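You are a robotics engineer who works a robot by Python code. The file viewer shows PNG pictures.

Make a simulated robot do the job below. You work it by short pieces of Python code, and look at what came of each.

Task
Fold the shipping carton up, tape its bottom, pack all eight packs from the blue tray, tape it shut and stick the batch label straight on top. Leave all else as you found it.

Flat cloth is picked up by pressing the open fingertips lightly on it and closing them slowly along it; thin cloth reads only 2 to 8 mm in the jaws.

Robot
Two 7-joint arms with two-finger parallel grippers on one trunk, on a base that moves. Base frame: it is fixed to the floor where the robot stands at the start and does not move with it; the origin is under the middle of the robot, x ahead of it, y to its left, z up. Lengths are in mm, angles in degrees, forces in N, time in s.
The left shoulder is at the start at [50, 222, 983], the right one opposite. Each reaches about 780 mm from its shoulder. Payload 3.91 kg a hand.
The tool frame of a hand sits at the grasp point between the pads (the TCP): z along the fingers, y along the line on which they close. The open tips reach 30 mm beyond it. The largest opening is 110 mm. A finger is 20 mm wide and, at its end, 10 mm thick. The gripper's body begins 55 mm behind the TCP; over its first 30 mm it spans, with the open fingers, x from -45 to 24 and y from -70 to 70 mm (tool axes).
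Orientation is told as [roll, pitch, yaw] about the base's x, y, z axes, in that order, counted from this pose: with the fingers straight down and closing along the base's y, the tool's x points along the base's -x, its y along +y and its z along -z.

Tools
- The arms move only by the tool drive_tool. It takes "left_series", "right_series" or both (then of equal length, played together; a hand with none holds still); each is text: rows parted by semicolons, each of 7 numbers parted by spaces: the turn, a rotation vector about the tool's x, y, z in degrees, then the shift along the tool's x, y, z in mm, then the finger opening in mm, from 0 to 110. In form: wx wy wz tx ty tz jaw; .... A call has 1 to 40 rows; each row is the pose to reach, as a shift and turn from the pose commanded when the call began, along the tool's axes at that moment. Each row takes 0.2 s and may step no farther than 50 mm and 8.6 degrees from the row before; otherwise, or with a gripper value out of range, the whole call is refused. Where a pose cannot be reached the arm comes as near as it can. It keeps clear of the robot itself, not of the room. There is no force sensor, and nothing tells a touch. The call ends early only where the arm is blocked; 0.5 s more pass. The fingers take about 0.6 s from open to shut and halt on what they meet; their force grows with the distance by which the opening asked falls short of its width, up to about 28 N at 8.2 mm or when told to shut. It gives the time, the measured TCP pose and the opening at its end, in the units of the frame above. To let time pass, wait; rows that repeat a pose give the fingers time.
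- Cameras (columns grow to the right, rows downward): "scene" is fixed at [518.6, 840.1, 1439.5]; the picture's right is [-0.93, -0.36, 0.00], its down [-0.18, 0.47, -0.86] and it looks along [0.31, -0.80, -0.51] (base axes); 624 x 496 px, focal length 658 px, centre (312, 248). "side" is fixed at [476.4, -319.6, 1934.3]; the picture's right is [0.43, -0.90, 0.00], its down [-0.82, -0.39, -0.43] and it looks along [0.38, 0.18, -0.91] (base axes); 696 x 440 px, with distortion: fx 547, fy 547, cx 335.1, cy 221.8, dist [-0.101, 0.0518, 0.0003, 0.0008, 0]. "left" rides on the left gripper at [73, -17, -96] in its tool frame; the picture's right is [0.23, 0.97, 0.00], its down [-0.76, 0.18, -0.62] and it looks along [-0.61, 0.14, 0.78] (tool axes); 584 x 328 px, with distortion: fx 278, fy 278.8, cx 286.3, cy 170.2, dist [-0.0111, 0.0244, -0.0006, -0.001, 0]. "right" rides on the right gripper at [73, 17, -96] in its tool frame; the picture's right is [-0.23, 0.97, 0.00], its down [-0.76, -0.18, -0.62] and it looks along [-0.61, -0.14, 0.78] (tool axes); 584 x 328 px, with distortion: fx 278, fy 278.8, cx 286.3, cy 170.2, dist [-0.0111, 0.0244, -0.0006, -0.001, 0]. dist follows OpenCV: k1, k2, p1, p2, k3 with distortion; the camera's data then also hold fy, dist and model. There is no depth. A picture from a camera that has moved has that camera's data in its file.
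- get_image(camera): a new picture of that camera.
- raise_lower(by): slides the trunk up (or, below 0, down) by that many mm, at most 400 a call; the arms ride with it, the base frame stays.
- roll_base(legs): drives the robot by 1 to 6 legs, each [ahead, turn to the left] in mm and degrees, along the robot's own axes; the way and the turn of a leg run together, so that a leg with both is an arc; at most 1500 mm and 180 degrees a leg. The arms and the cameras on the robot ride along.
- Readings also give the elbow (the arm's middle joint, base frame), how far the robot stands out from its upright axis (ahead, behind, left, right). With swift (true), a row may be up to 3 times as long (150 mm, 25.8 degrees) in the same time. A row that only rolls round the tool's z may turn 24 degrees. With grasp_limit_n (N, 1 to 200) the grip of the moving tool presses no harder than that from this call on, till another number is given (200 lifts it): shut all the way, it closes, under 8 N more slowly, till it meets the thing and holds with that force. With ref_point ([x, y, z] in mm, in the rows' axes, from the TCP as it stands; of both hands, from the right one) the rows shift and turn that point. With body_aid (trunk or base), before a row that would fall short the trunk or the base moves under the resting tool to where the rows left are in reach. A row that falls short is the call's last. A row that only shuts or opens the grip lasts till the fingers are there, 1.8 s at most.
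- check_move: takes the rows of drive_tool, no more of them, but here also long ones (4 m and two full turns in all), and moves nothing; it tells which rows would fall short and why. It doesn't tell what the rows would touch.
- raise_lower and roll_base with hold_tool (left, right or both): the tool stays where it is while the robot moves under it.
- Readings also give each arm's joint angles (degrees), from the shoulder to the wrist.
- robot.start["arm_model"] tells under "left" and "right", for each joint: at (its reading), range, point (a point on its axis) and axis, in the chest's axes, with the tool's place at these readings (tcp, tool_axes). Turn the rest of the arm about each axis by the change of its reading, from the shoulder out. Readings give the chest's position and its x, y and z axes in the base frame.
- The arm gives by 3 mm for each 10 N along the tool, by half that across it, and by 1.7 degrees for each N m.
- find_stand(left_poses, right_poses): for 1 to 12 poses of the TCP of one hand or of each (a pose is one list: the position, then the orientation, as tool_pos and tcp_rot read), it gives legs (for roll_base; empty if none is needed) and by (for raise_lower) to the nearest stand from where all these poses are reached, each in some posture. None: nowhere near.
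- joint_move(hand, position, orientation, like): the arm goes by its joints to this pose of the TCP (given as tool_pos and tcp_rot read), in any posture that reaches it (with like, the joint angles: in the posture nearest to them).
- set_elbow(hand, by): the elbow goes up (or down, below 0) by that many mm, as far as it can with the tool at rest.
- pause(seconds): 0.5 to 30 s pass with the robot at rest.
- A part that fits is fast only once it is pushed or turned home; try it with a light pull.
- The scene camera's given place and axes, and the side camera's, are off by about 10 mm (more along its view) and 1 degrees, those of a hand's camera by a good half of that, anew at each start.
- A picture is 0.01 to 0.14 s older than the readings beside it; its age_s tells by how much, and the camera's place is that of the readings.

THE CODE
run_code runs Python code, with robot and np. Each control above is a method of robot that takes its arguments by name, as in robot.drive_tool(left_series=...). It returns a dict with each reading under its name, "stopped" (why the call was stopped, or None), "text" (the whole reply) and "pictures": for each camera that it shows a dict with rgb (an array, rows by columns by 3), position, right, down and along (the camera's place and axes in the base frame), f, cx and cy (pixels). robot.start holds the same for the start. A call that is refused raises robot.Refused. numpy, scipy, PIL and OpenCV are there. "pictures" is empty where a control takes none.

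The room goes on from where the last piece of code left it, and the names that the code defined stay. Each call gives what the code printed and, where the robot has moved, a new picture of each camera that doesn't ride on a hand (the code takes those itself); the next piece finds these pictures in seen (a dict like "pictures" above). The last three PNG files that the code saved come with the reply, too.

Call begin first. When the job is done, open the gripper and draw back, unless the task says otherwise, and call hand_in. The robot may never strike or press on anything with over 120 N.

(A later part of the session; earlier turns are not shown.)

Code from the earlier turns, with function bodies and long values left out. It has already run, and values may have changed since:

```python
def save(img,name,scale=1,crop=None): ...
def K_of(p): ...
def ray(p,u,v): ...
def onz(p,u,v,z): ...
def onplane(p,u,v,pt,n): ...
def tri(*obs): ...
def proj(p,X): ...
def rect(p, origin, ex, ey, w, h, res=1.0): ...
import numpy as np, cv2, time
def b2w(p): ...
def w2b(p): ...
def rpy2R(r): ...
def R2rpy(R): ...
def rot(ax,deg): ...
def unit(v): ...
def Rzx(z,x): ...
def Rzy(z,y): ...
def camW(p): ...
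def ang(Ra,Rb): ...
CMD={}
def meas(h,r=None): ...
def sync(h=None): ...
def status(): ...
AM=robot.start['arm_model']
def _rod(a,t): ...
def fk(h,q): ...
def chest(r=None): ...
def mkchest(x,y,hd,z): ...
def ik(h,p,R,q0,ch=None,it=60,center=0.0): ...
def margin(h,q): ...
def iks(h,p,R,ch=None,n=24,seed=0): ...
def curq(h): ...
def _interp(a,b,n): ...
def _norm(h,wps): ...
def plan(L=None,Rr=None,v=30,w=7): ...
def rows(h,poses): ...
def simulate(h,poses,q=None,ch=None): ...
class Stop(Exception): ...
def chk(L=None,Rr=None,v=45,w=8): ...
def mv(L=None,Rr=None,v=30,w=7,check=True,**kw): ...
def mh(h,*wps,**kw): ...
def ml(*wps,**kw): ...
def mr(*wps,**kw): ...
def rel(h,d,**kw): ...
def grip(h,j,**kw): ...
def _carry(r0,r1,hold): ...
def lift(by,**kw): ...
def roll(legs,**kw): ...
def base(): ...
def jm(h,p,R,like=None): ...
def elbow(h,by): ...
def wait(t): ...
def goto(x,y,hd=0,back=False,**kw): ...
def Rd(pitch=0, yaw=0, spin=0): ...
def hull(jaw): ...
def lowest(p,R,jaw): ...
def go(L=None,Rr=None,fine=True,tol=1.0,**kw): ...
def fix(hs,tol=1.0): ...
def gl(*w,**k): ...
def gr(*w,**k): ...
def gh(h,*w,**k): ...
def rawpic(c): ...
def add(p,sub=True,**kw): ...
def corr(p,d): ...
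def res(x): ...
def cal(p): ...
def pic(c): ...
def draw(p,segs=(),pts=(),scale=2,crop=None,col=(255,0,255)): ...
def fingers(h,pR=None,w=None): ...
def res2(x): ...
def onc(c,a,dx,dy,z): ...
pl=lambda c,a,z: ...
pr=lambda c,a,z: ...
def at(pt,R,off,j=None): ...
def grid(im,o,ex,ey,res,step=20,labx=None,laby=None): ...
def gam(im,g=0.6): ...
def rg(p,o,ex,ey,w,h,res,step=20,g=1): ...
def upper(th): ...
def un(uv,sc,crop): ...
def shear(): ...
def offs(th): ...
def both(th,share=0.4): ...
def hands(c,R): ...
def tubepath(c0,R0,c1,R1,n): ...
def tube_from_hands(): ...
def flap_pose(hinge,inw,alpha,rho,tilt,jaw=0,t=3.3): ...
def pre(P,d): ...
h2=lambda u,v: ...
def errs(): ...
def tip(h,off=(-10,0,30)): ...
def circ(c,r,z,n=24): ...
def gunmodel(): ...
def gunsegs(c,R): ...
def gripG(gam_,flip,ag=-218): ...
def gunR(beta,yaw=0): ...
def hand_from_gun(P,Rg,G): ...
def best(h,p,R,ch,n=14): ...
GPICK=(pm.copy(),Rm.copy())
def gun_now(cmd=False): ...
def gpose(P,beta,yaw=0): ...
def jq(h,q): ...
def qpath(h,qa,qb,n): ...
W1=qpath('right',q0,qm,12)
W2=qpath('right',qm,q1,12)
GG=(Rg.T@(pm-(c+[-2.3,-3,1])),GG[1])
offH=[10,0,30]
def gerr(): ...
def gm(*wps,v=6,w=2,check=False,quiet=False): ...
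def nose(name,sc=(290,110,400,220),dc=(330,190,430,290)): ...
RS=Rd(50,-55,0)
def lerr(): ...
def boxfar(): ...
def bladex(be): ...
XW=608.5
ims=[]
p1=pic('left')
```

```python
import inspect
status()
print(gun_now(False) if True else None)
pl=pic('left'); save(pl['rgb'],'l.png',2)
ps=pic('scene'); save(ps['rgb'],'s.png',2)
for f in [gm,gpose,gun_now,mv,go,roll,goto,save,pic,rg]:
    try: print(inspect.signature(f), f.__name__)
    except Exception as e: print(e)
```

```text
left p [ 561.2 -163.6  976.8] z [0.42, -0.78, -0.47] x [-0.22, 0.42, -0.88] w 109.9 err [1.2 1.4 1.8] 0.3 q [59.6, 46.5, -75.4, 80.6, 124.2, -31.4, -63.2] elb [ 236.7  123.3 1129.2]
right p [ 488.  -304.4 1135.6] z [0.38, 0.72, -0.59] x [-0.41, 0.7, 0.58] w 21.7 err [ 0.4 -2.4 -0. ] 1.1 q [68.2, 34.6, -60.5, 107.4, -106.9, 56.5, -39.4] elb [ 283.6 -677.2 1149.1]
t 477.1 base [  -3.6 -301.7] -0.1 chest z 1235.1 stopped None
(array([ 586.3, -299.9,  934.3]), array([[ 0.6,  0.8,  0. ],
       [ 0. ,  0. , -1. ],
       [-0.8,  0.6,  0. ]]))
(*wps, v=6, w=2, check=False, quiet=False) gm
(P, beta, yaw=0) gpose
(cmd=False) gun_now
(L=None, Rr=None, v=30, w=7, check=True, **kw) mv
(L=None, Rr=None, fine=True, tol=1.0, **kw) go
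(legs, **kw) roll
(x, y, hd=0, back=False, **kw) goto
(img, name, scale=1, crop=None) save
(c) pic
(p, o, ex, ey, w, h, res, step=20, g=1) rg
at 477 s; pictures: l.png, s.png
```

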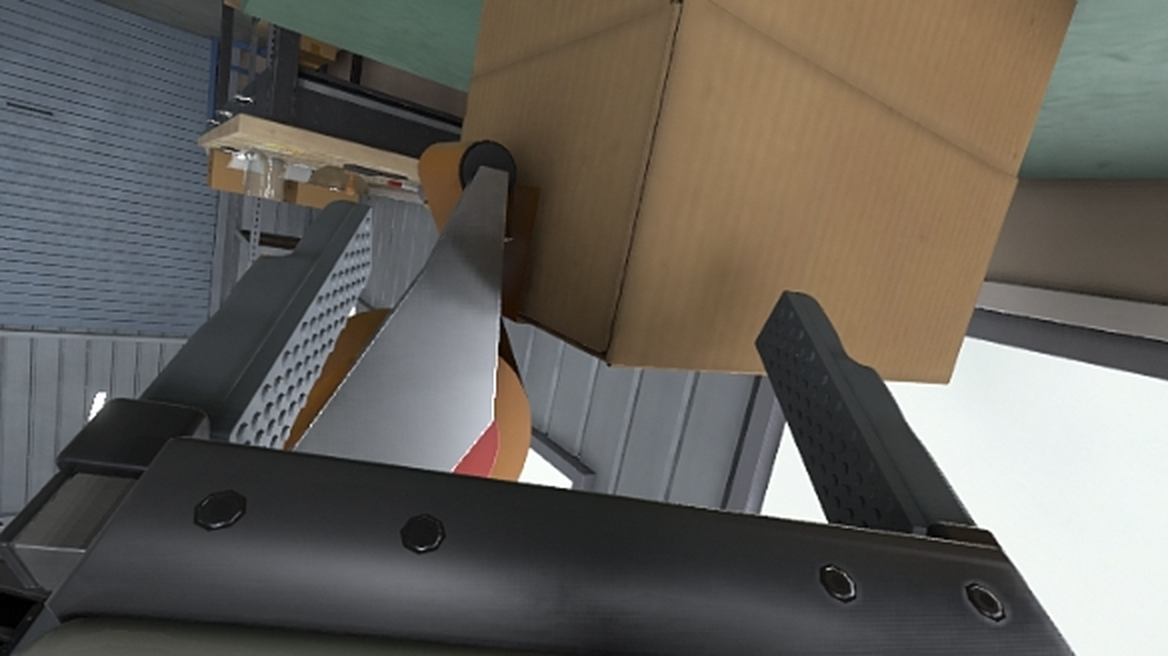

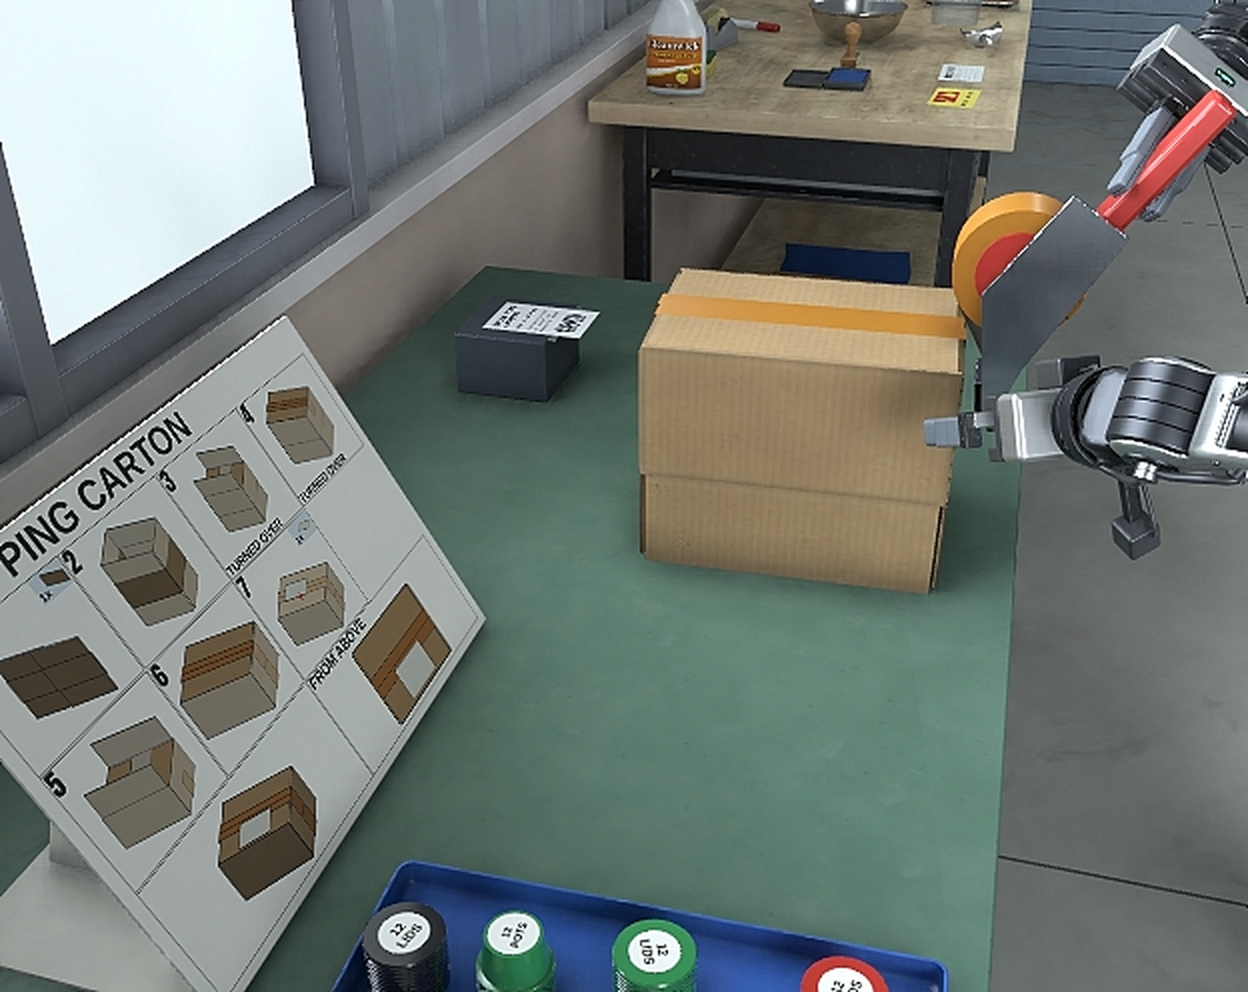

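```python
print(gun_now(True)); print(gerr())
P,Rg=gun_now(True)
gm((P+np.array([-35,0,0]),34,1.5),v=12)
print(gerr())
pl=pic('left'); save(pl['rgb'],'l.png',2)
status()
```

```text
(array([ 582. , -297.3,  932.5]), array([[ 0.5,  0.8,  0. ],
       [ 0. ,  0. , -1. ],
       [-0.8,  0.5,  0. ]]))
(array([ 586.3, -299.9,  934.3]), array([ 4.3, -2.6,  1.8]), array([ 0. , -1.1, -0.1]), 21.7)
[ 547.  -297.3  932.5] 34 [ 551.6 -301.8  934.4] [ 4.6 -4.5  1.9] [ 0.  -1.3 -0.1] 21.7
(array([ 551.6, -301.8,  934.4]), array([ 4.6, -4.5,  1.9]), array([ 0. , -1.3, -0.1]), 21.7)
left p [ 561.3 -163.7  976.6] z [0.42, -0.78, -0.47] x [-0.22, 0.42, -0.88] w 109.9 err [1.3 1.3 1.6] 0.3 q [59.7, 46.4, -75.5, 80.5, 124.2, -31.5, -63.1] elb [ 237.2  121.9 1127.7]
right p [ 449.  -306.5 1133.5] z [0.39, 0.72, -0.58] x [-0.42, 0.7, 0.58] w 21.7 err [-0.  -4.4 -0.5] 1.3 q [66.2, 37.9, -60.5, 117.2, -111.8, 57.1, -32.5] elb [ 273.8 -692.6 1146.8]
t 479.1 base [  -3.6 -301.7] -0.1 chest z 1235.1 stopped None
at 479 s; pictures: scene, side, l.png
```

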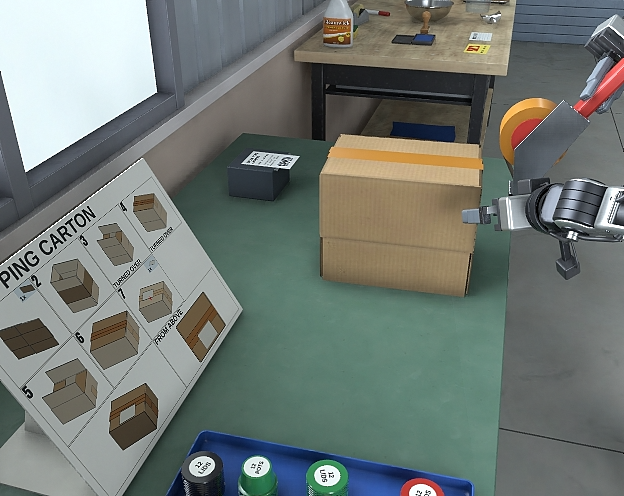

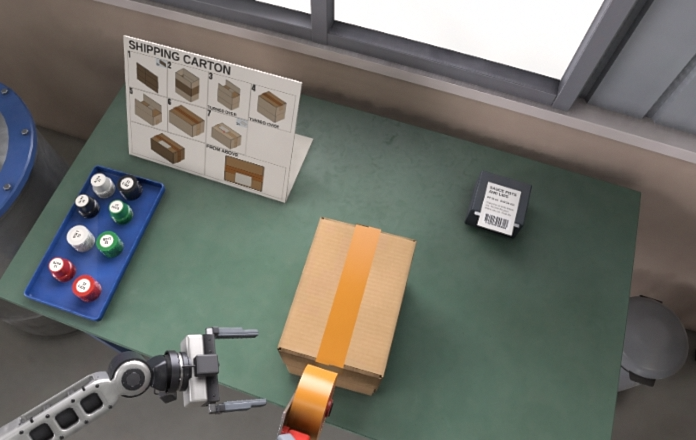

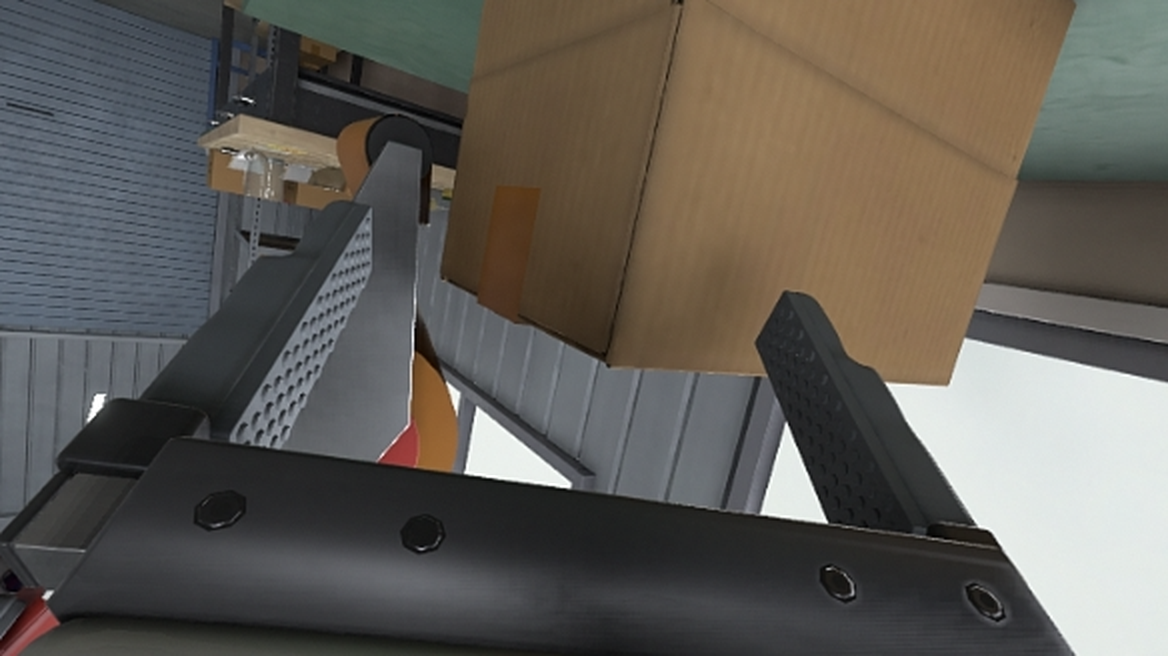

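```python
qn=np.array(curq('right'));qa=np.array([105,62,-81,87,-48,83,-63.]);qm=np.array([95,80,-100,100,30,25,-20.]);qp=np.array([84,80,-120,90,76,-9.5,15])
def gun_of(p,R):
    Rg=R@GG[1].T; return p-Rg@GG[0],Rg
print(type(gunsegs(*gun_of(*meas('right')[:2]))), np.array(gunsegs(*gun_of(*meas('right')[:2]))).shape)
for A_,B_ in [(qn,qa),(qa,qm),(qm,qp)]:
    W=qpath('right',A_,B_,6)
    for w in W:
        P,Rg=gun_of(w[0],w[1]); sg=np.array(gunsegs(P,Rg)).reshape(-1,3)
        print(np.round(w[0]),np.round(P),np.round(sg.min(0)),np.round(sg.max(0)),len(w))
    print()
print(W1[-1] if len(W1) else None, len(W1),len(W2))
```

```text
Traceback (most recent call last):
  File "code95", line 5, in <module>
    print(type(gunsegs(*gun_of(*meas('right')[:2]))), np.array(gunsegs(*gun_of(*meas('right')[:2]))).shape)
                                                      ~~~~~~~~^^^^^^^^^^^^^^^^^^^^^^^^^^^^^^^^^^^^^^
ValueError: setting an array element with a sequence. The requested array has an inhomogeneous shape after 1 dimensions. The detected shape was (7,) + inhomogeneous part.
at 479 s; pictures: none, as the robot has not moved
```

```python
def gunpts(p,R): return np.vstack([np.array(s) for s in gunsegs(*gun_of(p,R))])
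for A_,B_ in [(qn,qa),(qa,qm),(qm,qp)]:
    W=qpath('right',A_,B_,6)
    for w in W:
        P,Rg=gun_of(w[0],w[1]); sg=gunpts(w[0],w[1])
        print(np.round(w[0]),np.round(P),np.round(sg.min(0)),np.round(sg.max(0)),len(w))
    print()
print(W1[-1] if len(W1) else None, len(W1),len(W2))
print(gun_of(*meas('right')[:2]))
```

```text
[ 466. -345. 1129.] [ 550. -365.  923.] [ 420. -391.  908.] [ 602. -321. 1199.] 2
[ 478. -387. 1137.] [ 541. -424.  925.] [ 437. -450.  909.] [ 605. -359. 1209.] 2
[ 483. -429. 1155.] [ 527. -471.  939.] [ 448. -498.  922.] [ 602. -399. 1229.] 2
[ 482. -469. 1182.] [ 508. -506.  963.] [ 453. -533.  946.] [ 593. -440. 1257.] 2
[ 476. -506. 1217.] [ 489. -528.  994.] [ 450. -554.  980.] [ 580. -482. 1292.] 2
[ 463. -541. 1258.] [ 471. -539. 1034.] [ 439. -565. 1022.] [ 565. -514. 1333.] 2

[ 461. -524. 1265.] [ 434. -461. 1051.] [ 419. -555. 1033.] [ 548. -434. 1341.] 2
[ 465. -517. 1275.] [ 409. -396. 1095.] [ 390. -567. 1074.] [ 537. -369. 1349.] 2
[ 477. -524. 1283.] [ 407. -352. 1158.] [ 382. -588. 1135.] [ 535. -328. 1346.] 2
[ 496. -544. 1283.] [ 431. -337. 1227.] [ 403. -617. 1160.] [ 540. -316. 1326.] 2
[ 517. -573. 1268.] [ 480. -353. 1284.] [ 453. -649. 1175.] [ 551. -338. 1302.] 2
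[ 533. -610. 1236.] [ 548. -400. 1313.] [ 514. -685. 1178.] [ 572. -387. 1326.] 2

[ 550. -639. 1190.] [ 610. -448. 1290.] [ 519. -713. 1142.] [ 637. -433. 1309.] 2
[ 557. -669. 1137.] [ 666. -507. 1246.] [ 512. -739. 1093.] [ 693. -490. 1269.] 2
[ 553. -699. 1080.] [ 708. -572. 1181.] [ 495. -760. 1035.] [ 733. -545. 1208.] 2
[ 539. -726. 1023.] [ 731. -641. 1100.] [ 470. -776.  982.] [ 752. -588. 1128.] 2
[ 513. -751.  966.] [ 729. -710. 1008.] [ 439. -787.  936.] [ 746. -632. 1035.] 2
[ 477. -772.  914.] [ 701. -775.  911.] [ 403. -793.  886.] [ 713. -676.  936.] 2

(array([ 858.5, -609.3, 1224.4]), array([[ 0.7, -0. ,  0.7],
       [-0.7,  0.2,  0.7],
       [-0.2, -1. ,  0.1]])) 12 12
(array([ 551.6, -301.8,  934.4]), array([[ 0.6,  0.8,  0. ],
       [ 0. ,  0. , -1. ],
       [-0.8,  0.6,  0. ]]))
at 479 s; pictures: none, as the robot has not moved
```

```python
pL,RL_=meas('left')[:2]
gl((pL-RL_[:,2]*90,RL_,110),(np.array([430,-20,1090.]),Rd(25,0,0),60),fine=False)
roll([[-70,0]])
sync('right')
qn=np.array(curq('right'))
W=qpath('right',qn,qa,10)
mr(*W,v=25,w=5,check=False)
status()
```

```text
left p [ 359.2  -19.2 1090. ] z [0.42, 0.0, -0.91] x [-0.91, 0.0, -0.42] w 60.0 err [-0.5 -0.1  0.2] 0.0 q [88.7, 71.6, -84.2, 124.2, 72.1, -78.8, 53.8] elb [  87.9  195.9 1243.2]
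right p [ 395.8 -541.6 1263.2] z [0.12, 0.7, -0.7] x [-0.13, 0.71, 0.69] w 21.7 err [-0.2 -0.3 -2.1] 0.5 q [80.5, 55.8, -45.0, 87.4, -63.3, 94.5, -54.9] elb [ 154.3 -759.9 1227.1]
t 489.1 base [ -72.5 -301.3] 0.3 chest z 1242.0 stopped None
at 489 s; pictures: scene, side
```

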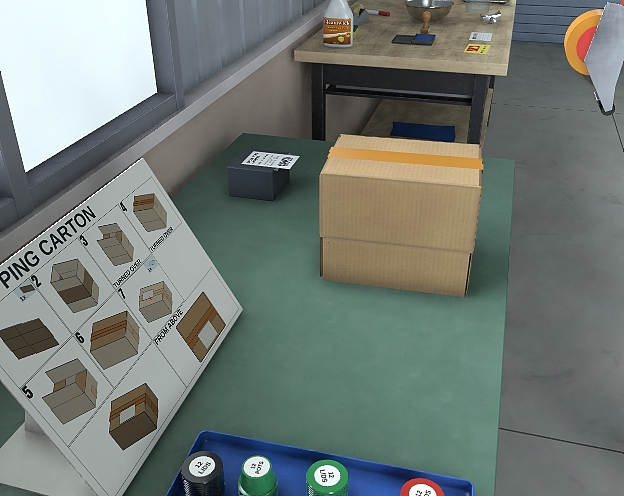

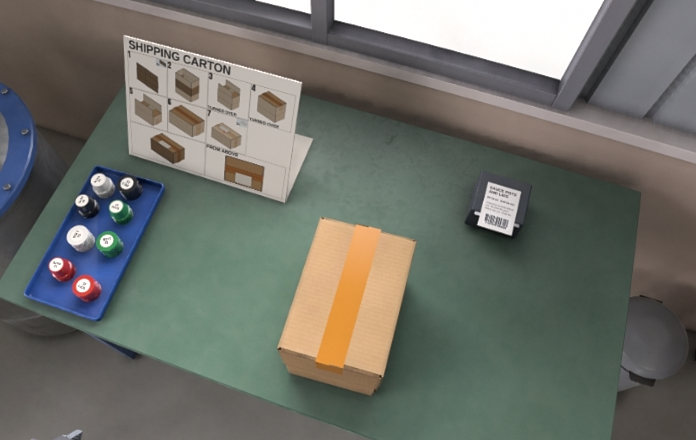

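```python
elbow('right',110)
print(np.round(curq('right')))
sync('right')
qn=np.array(curq('right'))
W=qpath('right',qn,qm,12)
mr(*W,v=25,w=6,check=False)
status()
```

```text
[ 128.   61. -114.   87.  -35.   75.  -72.]
left p [ 358.8  -19.3 1090.3] z [0.42, 0.0, -0.91] x [-0.91, 0.0, -0.42] w 60.0 err [-0.8 -0.2  0.5] 0.0 q [89.0, 71.6, -84.0, 124.1, 72.5, -79.2, 53.7] elb [  86.   195.5 1239.1]
right p [ 463.1 -609.2 1245.1] z [0.74, 0.67, 0.12] x [0.68, -0.72, -0.17] w 21.7 err [-2.4 -0.6  1.8] 0.6 q [108.2, 79.4, -114.2, 99.9, 33.9, 26.4, -21.9] elb [  49.5 -814.9 1254.7]
t 497.0 base [ -72.5 -301.3] 0.3 chest z 1239.5 stopped None
at 497 s; pictures: scene, side
```

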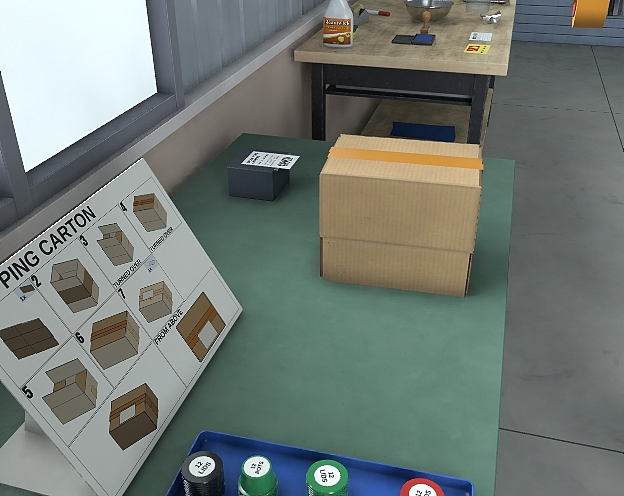

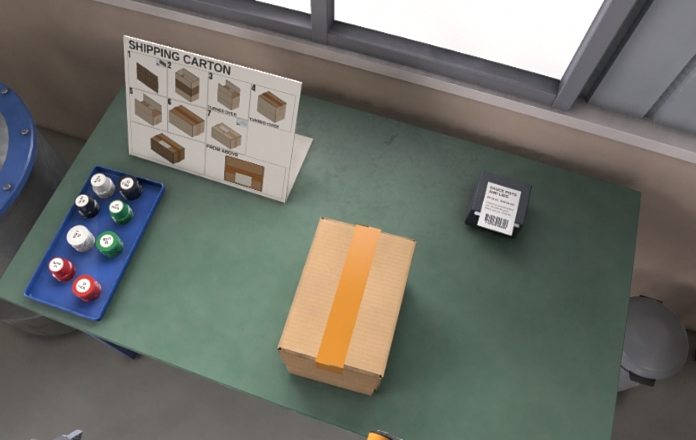

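```python
sync('right')
qn=np.array(curq('right'))
W=qpath('right',qn,qp,12)
mr(*W,v=25,w=6,check=False)
status()
goto(320,-300,0)
status()
print(gun_now())
```

```text
left p [ 359.   -19.4 1090.3] z [0.42, 0.0, -0.91] x [-0.91, 0.0, -0.42] w 60.0 err [-0.6 -0.3  0.5] 0.0 q [94.0, 71.5, -87.5, 123.9, 74.5, -79.3, 53.6] elb [  89.3  195.1 1239.7]
right p [ 410.6 -770.6  915.5] z [0.7, 0.1, -0.7] x [-0.7, -0.09, -0.71] w 21.7 err [ 0.9  0.8 -2.7] 0.5 q [74.3, 81.4, -107.2, 91.0, 75.6, -12.4, 13.4] elb [  35.5 -815.1 1208.7]
t 503.1 base [ -72.5 -301.3] 0.3 chest z 1229.6 stopped None
left p [ 759.6  -20.5 1092. ] z [0.42, 0.0, -0.91] x [-0.91, 0.0, -0.42] w 60.0 err [0. 0. 0.] 0.0 q [94.0, 71.5, -87.5, 123.9, 74.4, -79.3, 53.6] elb [ 487.6  197.1 1238.4]
right p [ 808.8 -770.6  912.9] z [0.7, 0.09, -0.7] x [-0.7, -0.09, -0.71] w 21.7 err [0. 0. 0.] 0.0 q [73.9, 81.2, -107.2, 90.9, 75.0, -12.1, 14.0] elb [ 432.5 -814.  1207.1]
t 506.2 base [ 326.8 -303.2] -0.4 chest z 1230.6 stopped None
(array([1032.8, -773.7,  911. ]), array([[ 1. , -0.1, -0. ],
       [ 0.1,  1. , -0. ],
       [ 0. ,  0. ,  1. ]]))
at 506 s; pictures: scene, side
```

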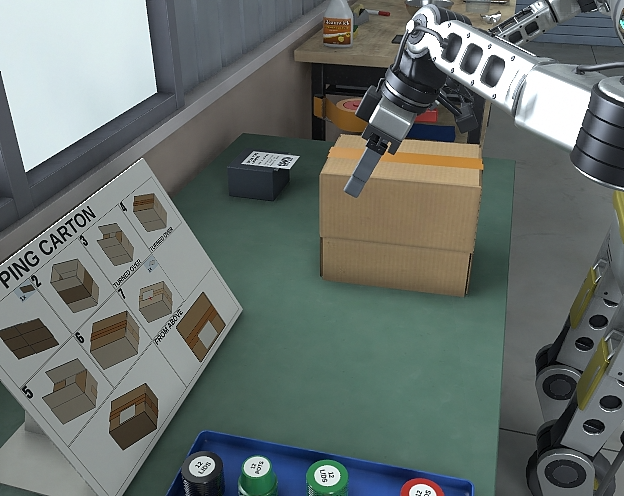

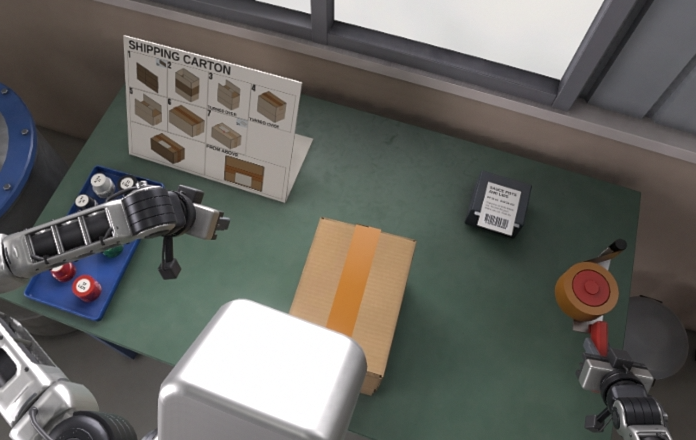

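```python
lift(-60)
GPUT=(GPICK[0]+np.array([-25,9,0]),GPICK[1])
gr((GPUT[0]+[0,0,22],GPUT[1]),v=15)
status()
P,Rg=gun_now(); print(P,Rg)
ps=pic('side'); save(draw(ps,gunsegs(P,Rg),scale=4,crop=(500,210,680,400)),'d.png')
pr_=pic('right'); save(draw(pr_,gunsegs(P,Rg),scale=2),'r.png')
```

```text
left p [ 759.4  -22.  1031.1] z [0.42, 0.0, -0.91] x [-0.91, 0.0, -0.42] w 60.0 err [-0.6 -1.1 -0.2] 0.0 q [94.1, 71.5, -87.7, 124.0, 74.5, -79.2, 53.6] elb [ 489.1  196.4 1180.1]
right p [ 775.7 -764.1  836.9] z [0.7, 0.1, -0.71] x [-0.7, -0.09, -0.71] w 21.7 err [ 0.7 -0.1  1.7] 0.0 q [66.2, 84.5, -104.2, 96.0, 52.1, -8.9, 34.8] elb [ 417.8 -816.5 1144.6]
t 509.9 base [ 327.2 -303.3] -0.4 chest z 1171.0 stopped None
[ 999.7 -765.4  834.7] [[ 1.  -0.1  0. ]
 [ 0.1  1.  -0. ]
 [ 0.  -0.   1. ]]
at 510 s; pictures: scene, side, d.png, r.png
```

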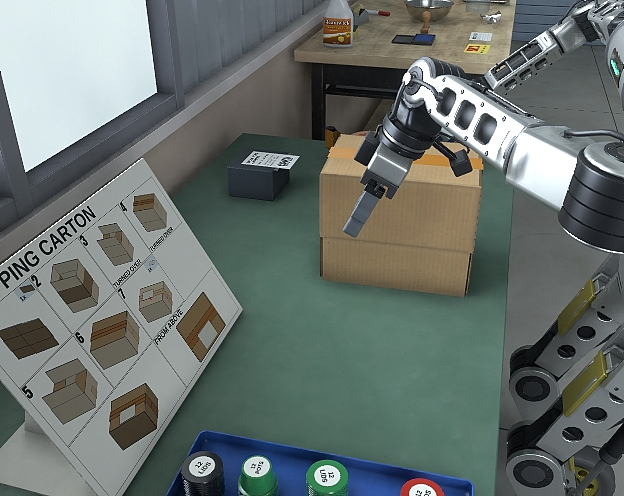

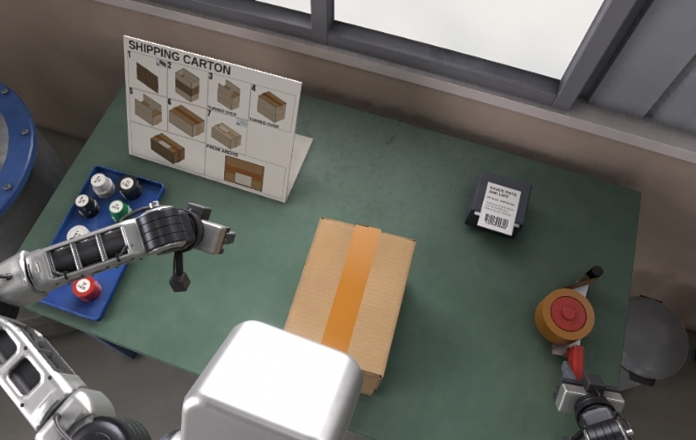

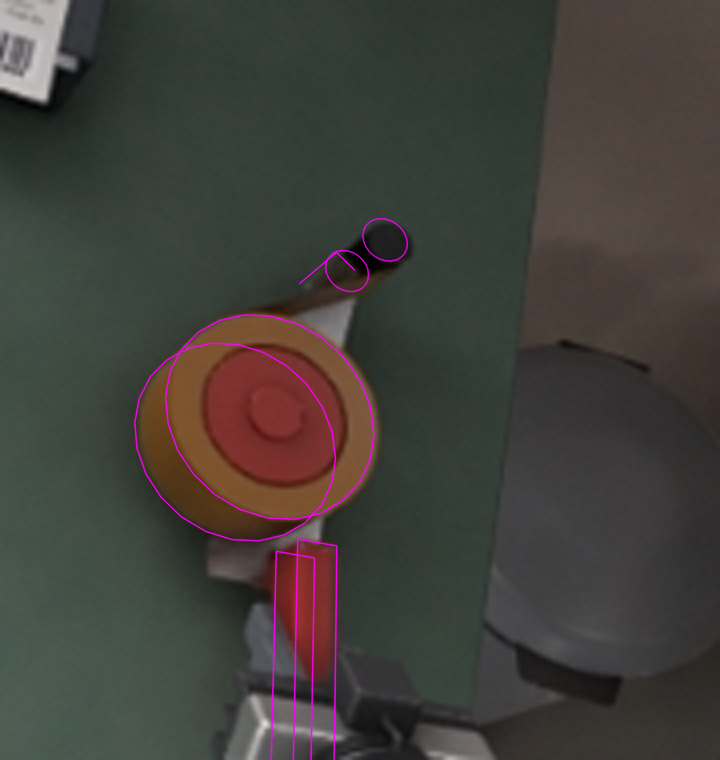

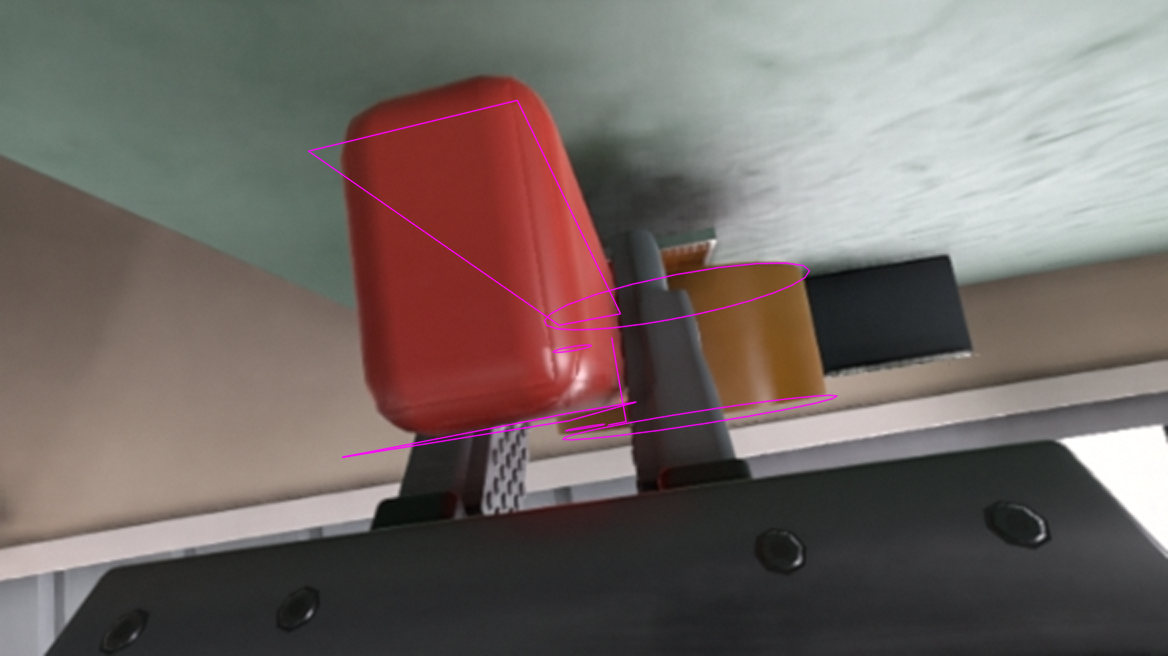

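```python
sync('right')
mr((GPUT[0]+[0,1.5,6],GPUT[1]),v=5); print(meas('right')[0],gerr())
mr((GPUT[0]+[0,1.5,-0.5],GPUT[1]),v=2); print(meas('right')[0],gerr())
GPUTM=meas('right')[:2]
mr((CMD['right'][0],CMD['right'][1],25),(CMD['right'][0],CMD['right'][1],30),(CMD['right'][0],CMD['right'][1],44),check=False)
print(meas('right'))
pr_=pic('right'); save(pr_['rgb'],'r.png',2)
mr((GPUT[0]+[-30,-2,80],GPUT[1],44),v=15)
status()
ps=pic('side'); save(draw(ps,gunsegs(np.array([1000,-762.8,808.]),rot('z',7.7)),scale=4,crop=(500,210,680,400)),'d.png')
```

```text
[ 774.2 -761.5  817. ] (array([ 998.3, -763.3,  814.8]), array([-0.7,  0.6, -2.2]), array([ 0. , -0. , -0.1]), 21.7)
[ 775.3 -762.3  812.3] (array([ 999.3, -763.7,  810.1]), array([ 0.3,  0.1, -0.4]), array([0., 0., 0.]), 21.7)
(array([ 774.1, -764. ,  812.3]), array([[-0.7, -0.1,  0.7],
       [-0.1,  1. ,  0.1],
       [-0.7,  0. , -0.7]]))
left p [ 759.   -21.8 1031.2] z [0.42, 0.0, -0.91] x [-0.91, 0.0, -0.42] w 60.0 err [-1.  -0.9 -0.1] 0.0 q [94.1, 71.5, -87.7, 124.0, 74.5, -79.2, 53.6] elb [ 489.1  196.4 1180.1]
right p [ 743.  -765.9  893.6] z [0.7, 0.1, -0.7] x [-0.7, -0.09, -0.71] w 44.6 err [-2.   0.1  0.4] 0.3 q [64.4, 96.0, -95.4, 107.6, 67.7, -15.0, 18.4] elb [ 363.7 -823.8 1173.6]
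t 515.8 base [ 327.2 -303.3] -0.4 chest z 1171.0 stopped None
at 516 s; pictures: scene, side, r.png, d.png
```

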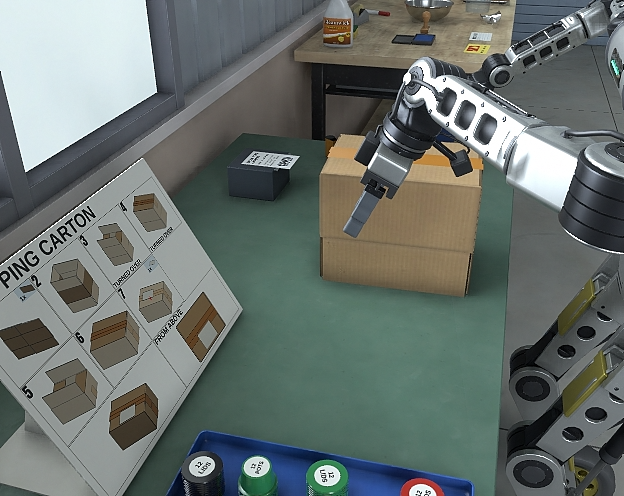

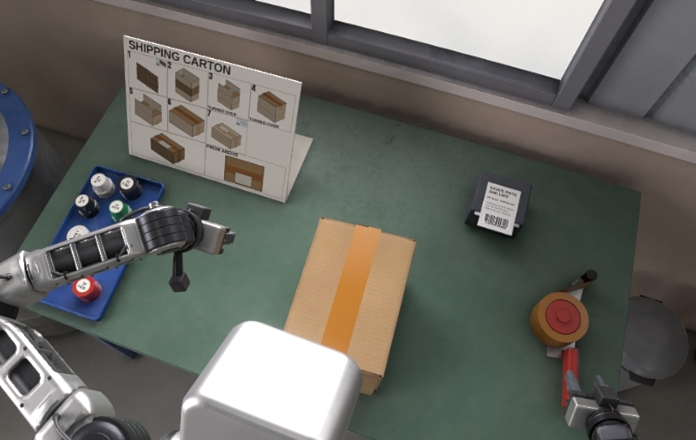

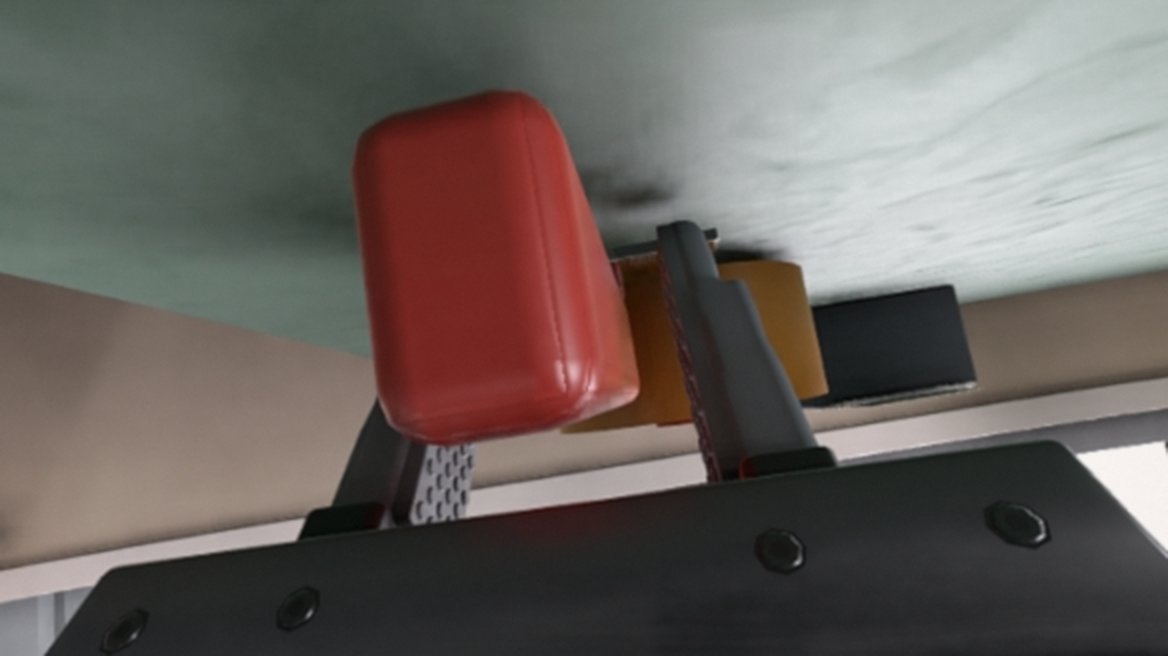

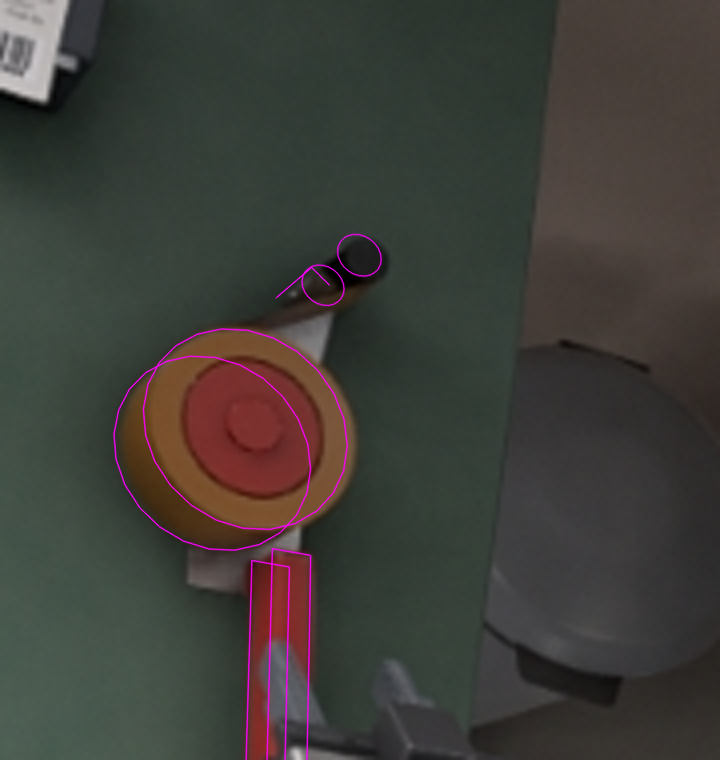

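```python
for h in ['left','right']:
    print([tuple(np.round(j['range'])) for j in AM[h]['joints']] if 'joints' in AM[h] else AM[h].keys())
print(np.round(hull(80)) if len(hull(80))<40 else hull(80).shape)
gr((np.array([700,-680,1050.]),Rd(30,10,0),60),fine=False)
roll([[-120,0]])
status()
ps=pic('side'); pc=pic('scene')
save(rg(ps,np.array([580,-170,994.]),np.array([1,0,0.]),np.array([0,-1,0.]),330,250,0.35),'d.png')
```

```text
dict_keys(['at', 'range', 'point', 'axis', 'slides', 'tcp', 'tool_axes'])
dict_keys(['at', 'range', 'point', 'axis', 'slides', 'tcp', 'tool_axes'])
[[ -10.  -40.   30.]
 [ -10.  -50.   30.]
 [ -10.  -60.  -20.]
 [ -10.  -62.  -55.]
 [  10.  -40.   30.]
 [  10.  -50.   30.]
 [  10.  -60.  -20.]
 [  10.  -62.  -55.]
 [ -45.  -70.  -55.]
 [ -45.  -70.  -85.]
 [  24.  -70.  -55.]
 [  24.  -70.  -85.]
 [ -10.   40.   30.]
 [ -10.   50.   30.]
 [ -10.   60.  -20.]
 [ -10.   62.  -55.]
 [  10.   40.   30.]
 [  10.   50.   30.]
 [  10.   60.  -20.]
 [  10.   62.  -55.]
 [ -45.   70.  -55.]
 [ -45.   70.  -85.]
 [  24.   70.  -55.]
 [  24.   70.  -85.]
 [  95.    0.  -96.]
 [  95.   35.  -96.]
 [  95.  -35.  -96.]
 [  73.   17.  -80.]
 [  73.  -17.  -80.]
 [  95.    0. -120.]]
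left p [ 640.2  -21.  1030.4] z [0.42, -0.0, -0.91] x [-0.91, 0.01, -0.42] w 60.0 err [0. 0. 0.] 0.0 q [94.3, 71.5, -87.5, 123.9, 74.7, -79.5, 53.6] elb [ 369.   196.  1177.2]
right p [ 580.2 -679.8 1050. ] z [0.5, 0.08, -0.87] x [-0.85, -0.15, -0.5] w 60.3 err [0. 0. 0.] 0.0 q [78.5, 98.6, -69.3, 128.3, 85.9, -68.3, 22.1] elb [ 230.8 -820.6 1179.1]
t 519.5 base [ 205.4 -300.7] -0.3 chest z 1168.7 stopped None
at 520 s; pictures: scene, side, d.png
```

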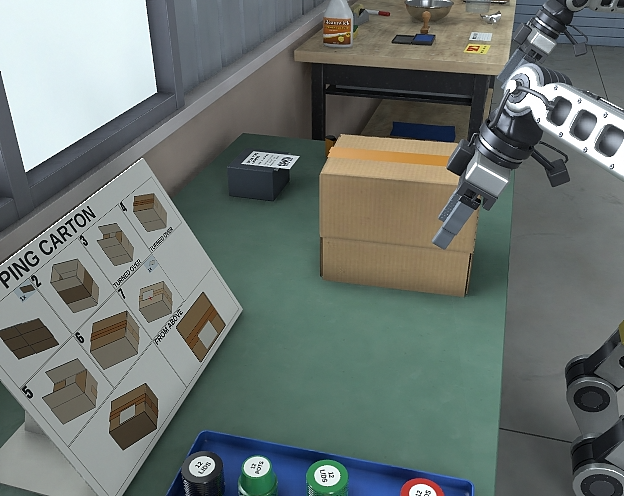

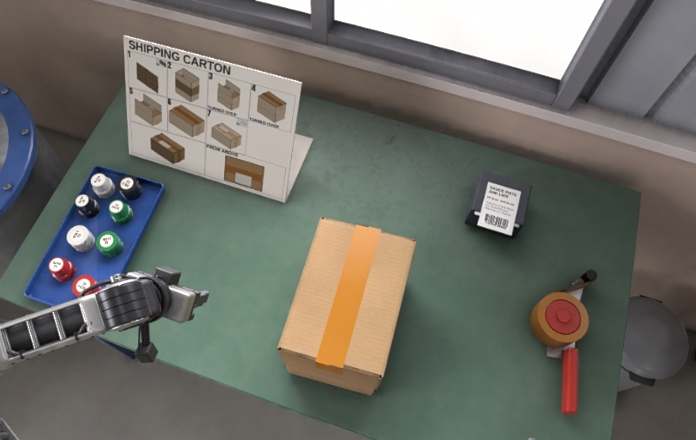

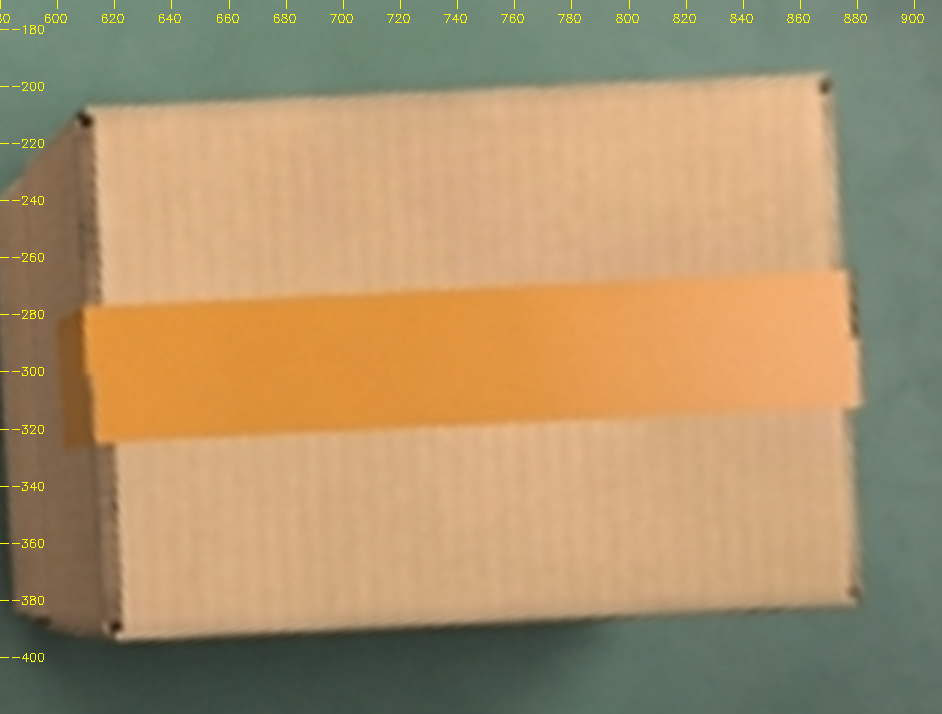

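```python
print(np.round(AM['left']['range']).tolist());print(np.round(AM['right']['range']).tolist())
def side_pose(h,c,yaw,phi,gap=0,jaw=70):
    # phi: direction of the camera (tool x) about box y axis: 0=down, 90=forward(+x),180=up,270=back
    Rz=rot('z',yaw); s=1 if h=='left' else -1
    z=Rz@np.array([0,-s,0.]); x=Rz@np.array([np.sin(np.radians(phi)),0,-np.cos(np.radians(phi))])
    return (np.array(c)-z*(92.5+30+gap),Rzx(z,x),jaw)
for xb,zc in [(200,1150),(280,1150),(280,1050)]:
  ch=mkchest(xb,-300,0,zc)
  for h in ['left','right']:
    print(xb,zc,h)
    for phi in range(-180,180,45):
        p,R,_=side_pose(h,[745,-295,980],0,phi)
        s=iks(h,p,R,ch,n=10)
        print(phi,[ (np.round(x[0]) if np.ndim(x[0]) else x) for x in s[:1]] if s else None, s[0] if s else '')
  break
```

```text
[[-66.0, 170.0], [-23.0, 147.0], [-147.0, 147.0], [2.0, 144.0], [-164.0, 164.0], [-115.0, 115.0], [-172.0, 172.0]]
[[-66.0, 170.0], [-23.0, 147.0], [-147.0, 147.0], [2.0, 144.0], [-164.0, 164.0], [-115.0, 115.0], [-172.0, 172.0]]
200 1150 left
-180 [array([ 47.,  27., -32.,  58., -50.,  81., -87.])] (array([ 46.8,  27.3, -31.9,  57.9, -49.8,  81.1, -86.5]), 33.87852176231627, array([458. ,  49.2, 977.9]))
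-135 [array([  46.,   26.,  -28.,   58.,  -53.,   83., -130.])] (array([  45.7,   25.6,  -27.9,   57.9,  -53.4,   82.6, -130.3]), 32.3580919197867, array([457.3,  42.6, 972.5]))
-90 [array([  84.,   36., -118.,   58.,   23.,   73.,  150.])] (array([  84.1,   36.2, -117.7,   57.9,   23.1,   73.1,  149.7]), 22.27483417830973, array([ 498.3,   83.8, 1114.8]))
-45 [array([  79.,   38., -106.,   58.,   13.,   72.,  109.])] (array([  78.8,   37.9, -106.3,   57.9,   13.5,   71.6,  109.4]), 40.73878381707294, array([ 490.9,   89.8, 1096.7]))
0 [array([  76.,   38., -100.,   58.,    8.,   71.,   67.])] (array([ 75.7,  38.4, -99.7,  57.8,   8. ,  71.2,  67. ]), 43.84603199730405, array([ 487. ,   91.8, 1086.2]))
45 [array([ 74.,  39., -97.,  58.,   6.,  71.,  23.])] (array([ 74.3,  38.6, -96.7,  57.8,   5.5,  71. ,  23.3]), 43.97723589634806, array([ 485.2,   92.3, 1081.4]))
90 [array([ 74.,  39., -96.,  58.,   5.,  71., -21.])] (array([ 73.9,  38.6, -95.9,  57.8,   4.8,  71. , -21.4]), 44.00651028001522, array([ 484.7,   92.5, 1080. ]))
135 [array([ 56.,  35., -56.,  58., -28.,  74., -50.])] (array([ 55.6,  35. , -56.5,  57.9, -28.1,  74.1, -50.4]), 40.86048231044742, array([ 465.2,   79.2, 1015.8]))
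200 1150 right
-180 [array([ 47.,  27., -32.,  59., -50.,  80., -86.])] (array([ 46.7,  26.5, -32.4,  58.6, -50.2,  79.8, -86.2]), 35.16091477293844, array([ 458.9, -645.6,  976.4]))
-135 [array([  46.,   25.,  -28.,   59.,  -54.,   81., -130.])] (array([  45.6,   24.9,  -28.4,   58.6,  -53.8,   81.4, -129.9]), 33.60817058021938, array([ 458.2, -638.8,  971. ]))
-90 [array([  84.,   35., -118.,   59.,   24.,   72.,  149.])] (array([  84.3,   35.4, -118. ,   58.6,   23.8,   71.7,  149.3]), 22.671641134538135, array([ 500.7, -680.2, 1115.6]))
-45 [array([ 54.,  33., -53.,  59., -31.,  74., 131.])] (array([ 54. ,  33.4, -53.2,  58.7, -31.5,  73.5, 131.3]), 40.69029362588435, array([ 465.2, -672.8, 1008.6]))
0 [array([  76.,   38., -100.,   59.,    8.,   70.,   67.])] (array([ 75.9,  37.7, -99.9,  58.7,   8.4,  69.7,  66.8]), 45.31003026468848, array([ 489.1, -688.8, 1086.3]))
45 [array([ 74.,  38., -97.,  59.,   6.,  70.,  23.])] (array([ 74.4,  37.9, -96.9,  58.7,   5.8,  69.5,  23.1]), 45.4570953069358, array([ 487.3, -689.4, 1081.3]))
90 [array([ 74.,  38., -96.,  59.,   5.,  70., -21.])] (array([ 73.9,  37.9, -95.8,  58.6,   4.9,  69.5, -21.4]), 45.48561114899164, array([ 486.7, -689.5, 1079.6]))
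135 [array([ 75.,  38., -99.,  59.,   7.,  70., -68.])] (array([ 75.2,  37.8, -98.5,  58.6,   7.2,  69.6, -67.6]), 45.36540855783933, array([ 488.3, -689. , 1083.9]))
at 520 s; pictures: none, as the robot has not moved
```

```python
BC=np.array([745,-295,905.]);BY=2.7
def flip_path(h):
    W=[side_pose(h,BC+[0,0,150],BY,0,40),side_pose(h,BC,BY,0,40),side_pose(h,BC,BY,0,-4),side_pose(h,BC+[0,0,100],BY,0,-4)]
    for ph in range(30,181,30): W.append(side_pose(h,BC+[0,0,100],BY,ph,-4))
    W.append(side_pose(h,[735,-272,868],0,180,-4)); W.append(side_pose(h,[735,-272,868],0,180,20));W.append(side_pose(h,[735,-272,1100],0,180,20))
    return W
ch=mkchest(205,-300.7,-0.3,1120)
for h in ['left','right']:
    q=np.array([76,38,-100,58,8,70,67.])
    for w in flip_path(h):
        r=ik(h,w[0],w[1],q,ch); q=r[0]
        print(h,np.round(w[0]),[np.round(x,1) for x in r])
print(AM['left']['point'],AM['left']['tcp'])
```

```text
left [ 737. -133. 1055.] [array([ 88.2,  51.5, -99.9,  72.6,   7.3,  66.5,  77.8]), np.float64(0.0), array([ 457.6,  141. , 1110.1])]
left [ 737. -133.  905.] [array([  70.5,   42. , -100.6,   55.8,    9.6,   74.2,   61.1]), np.float64(0.1), array([ 476.7,  104.8, 1038.5])]
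left [ 739. -177.  905.] [array([  70.7,   39.1, -100.3,   59.3,   10. ,   67.8,   60.7]), np.float64(0.0), array([ 485.6,   92.4, 1036. ])]
left [ 739. -177. 1005.] [array([  82.5,   46. , -100.4,   72.3,    9.1,   61.6,   71. ]), np.float64(0.0), array([ 475.6,  120.7, 1087.6])]
left [ 739. -177. 1005.] [array([ 78.7,  46.4, -94. ,  72.3,   3.9,  61.3,  44.1]), np.float64(0.0), array([ 472.4,  121.8, 1075.6])]
left [ 739. -177. 1005.] [array([ 74.9,  46.4, -87.5,  72.2,  -1.2,  61.3,  17.2]), np.float64(0.0), array([ 469.5,  121.9, 1063.5])]
left [ 739. -177. 1005.] [array([ 71. ,  46.1, -80.9,  72.2,  -6.4,  61.4,  -9.7]), np.float64(0.0), array([ 466.7,  121.1, 1051.3])]
left [ 739. -177. 1005.] [array([ 67.3,  45.6, -74.5,  72.3, -11.6,  61.9, -36.6]), np.float64(0.0), array([ 464.1,  119.2, 1039.1])]
left [ 739. -177. 1005.] [array([ 63.6,  44.7, -68. ,  72.3, -16.8,  62.6, -63.5]), np.float64(0.0), array([ 461.7,  116.3, 1026.8])]
left [ 739. -177. 1005.] [array([ 60.1,  43.5, -61.7,  72.3, -22. ,  63.5, -90.4]), np.float64(0.0), array([ 459.4,  112.4, 1014.5])]
left [ 735. -154.  868.] [array([  51.7,   33.3,  -63. ,   47. ,  -22.5,   79.9, -108.6]), np.float64(0.1), array([465.5,  68.8, 967. ])]
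left [ 735. -130.  868.] [array([  52.3,   34.2,  -62.8,   43.6,  -22.2,   83.9, -109.3]), np.float64(0.0), array([465.2,  72.6, 970.4])]
left [ 735. -130. 1100.] [array([ 70. ,  48.5, -59.7,  71.4, -20.6,  72. , -79.8]), np.float64(0.2), array([ 458.2,  131.7, 1057.7])]
right [ 753. -457. 1055.] [array([  87.8,   42.6, -100.1,   60.3,    7.1,   75.8,   78.8]), np.float64(0.0), array([ 485. , -711.2, 1107.7])]
right [ 753. -457.  905.] [array([  70.7,   31.5, -100.8,   39.4,    7.9,   85.3,   64. ]), np.float64(0.2), array([ 501.2, -663. , 1029.3])]
right [ 751. -413.  905.] [array([  71.1,   30.2, -100.6,   45.8,    8.1,   77.7,   63.5]), np.float64(0.1), array([ 504.7, -657. , 1029.9])]
right [ 751. -413. 1005.] [array([  82.5,   38.1, -100.5,   61.1,    7.9,   70.6,   72.9]), np.float64(0.0), array([ 496.7, -692.7, 1084.2])]
right [ 751. -413. 1005.] [array([ 79.4,  38.4, -94.4,  61.1,   2.9,  70.3,  45.6]), np.float64(0.0), array([ 494. , -693.8, 1073.4])]
right [ 751. -413. 1005.] [array([ 76.3,  38.5, -88.2,  61.1,  -2.2,  70.3,  18.2]), np.float64(0.0), array([ 491.6, -693.9, 1062.5])]
right [ 751. -413. 1005.] [array([ 73.2,  38.3, -82.1,  61.1,  -7.2,  70.5,  -9.1]), np.float64(0.0), array([ 489.2, -693.2, 1051.6])]
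right [ 751. -413. 1005.] [array([ 70.2,  37.8, -76. ,  61.1, -12.2,  71. , -36.5]), np.float64(0.0), array([ 487.1, -691.4, 1040.8])]
right [ 751. -413. 1005.] [array([ 67.3,  37.1, -70. ,  61.1, -17.2,  71.6, -63.9]), np.float64(0.0), array([ 485. , -688.8, 1030.1])]
right [ 751. -413. 1005.] [array([ 64.5,  36.1, -64.1,  61.1, -22.2,  72.5, -91.4]), np.float64(0.0), array([ 483.2, -685.3, 1019.7])]
right [ 735. -390.  868.] [array([  52.1,   28.7,  -65. ,   50.8,  -23. ,   72.1, -107.8]), np.float64(0.0), array([ 471. , -651.5,  960.9])]
right [ 735. -414.  868.] [array([  52.2,   30.4,  -64.6,   49.2,  -22.6,   75.3, -108.2]), np.float64(0.0), array([ 468.3, -659.5,  963.8])]
right [ 735. -414. 1100.] [array([ 71.4,  43.4, -62.7,  75.3, -21.8,  63.6, -78.9]), np.float64(0.1), array([ 472.3, -715.9, 1056. ])]
[[50.0, 157.8, 0.0], [50.0, 222.2, 0.0], [116.7, 281.4, 3.9], [284.0, 405.9, 22.0], [334.9, 338.8, 64.6], [406.0, 176.7, 148.3], [406.0, 176.6, 93.3]] [406.2, 176.3, -41.7]
at 520 s; pictures: none, as the robot has not moved
```

```python
Lp=side_pose('left',BC+[0,0,150],BY,0,50);Rp=side_pose('right',BC+[0,0,150],BY,0,50)
sync()
print(chk(L=[Lp],Rr=[Rp]))
go(L=[Lp],Rr=[Rp],fine=False)
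status()
roll([[35,0]])
lift(-45)
status()
```

```text
every row is in reach
left p [ 736.7 -124.7 1054.8] z [0.05, -1.0, 0.0] x [0.0, -0.0, -1.0] w 70.0 err [-0.2 -2.  -0.2] 0.2 q [54.1, 45.0, -48.6, 68.7, 151.2, -73.4, -86.7] elb [ 443.4  118.7 1049.4]
right p [ 755.3 -466.7 1054.8] z [-0.05, 1.0, 0.0] x [0.0, 0.0, -1.0] w 70.1 err [ 2.1  0.6 -0.2] 0.3 q [60.0, 35.7, -49.5, 54.3, 148.1, -83.7, -87.8] elb [ 476.9 -683.3 1053.4]
t 524.0 base [ 205.  -300.7] -0.3 chest z 1166.2 stopped None
left p [ 771.2 -123.5 1010.4] z [0.05, -1.0, 0.0] x [0.0, -0.0, -1.0] w 70.0 err [0. 0. 0.] 0.0 q [53.8, 44.8, -48.3, 68.5, 150.9, -73.5, -86.9] elb [ 478.4  118.1 1004.8]
right p [ 791.5 -469.3 1011. ] z [-0.05, 1.0, 0.0] x [-0.0, 0.0, -1.0] w 70.1 err [0. 0. 0.] 0.0 q [59.8, 35.6, -49.3, 54.2, 147.7, -83.9, -87.6] elb [ 512.4 -686.4 1013.5]
t 526.3 base [ 242.  -303.4] 0.0 chest z 1125.4 stopped None
at 526 s; pictures: scene, side
```

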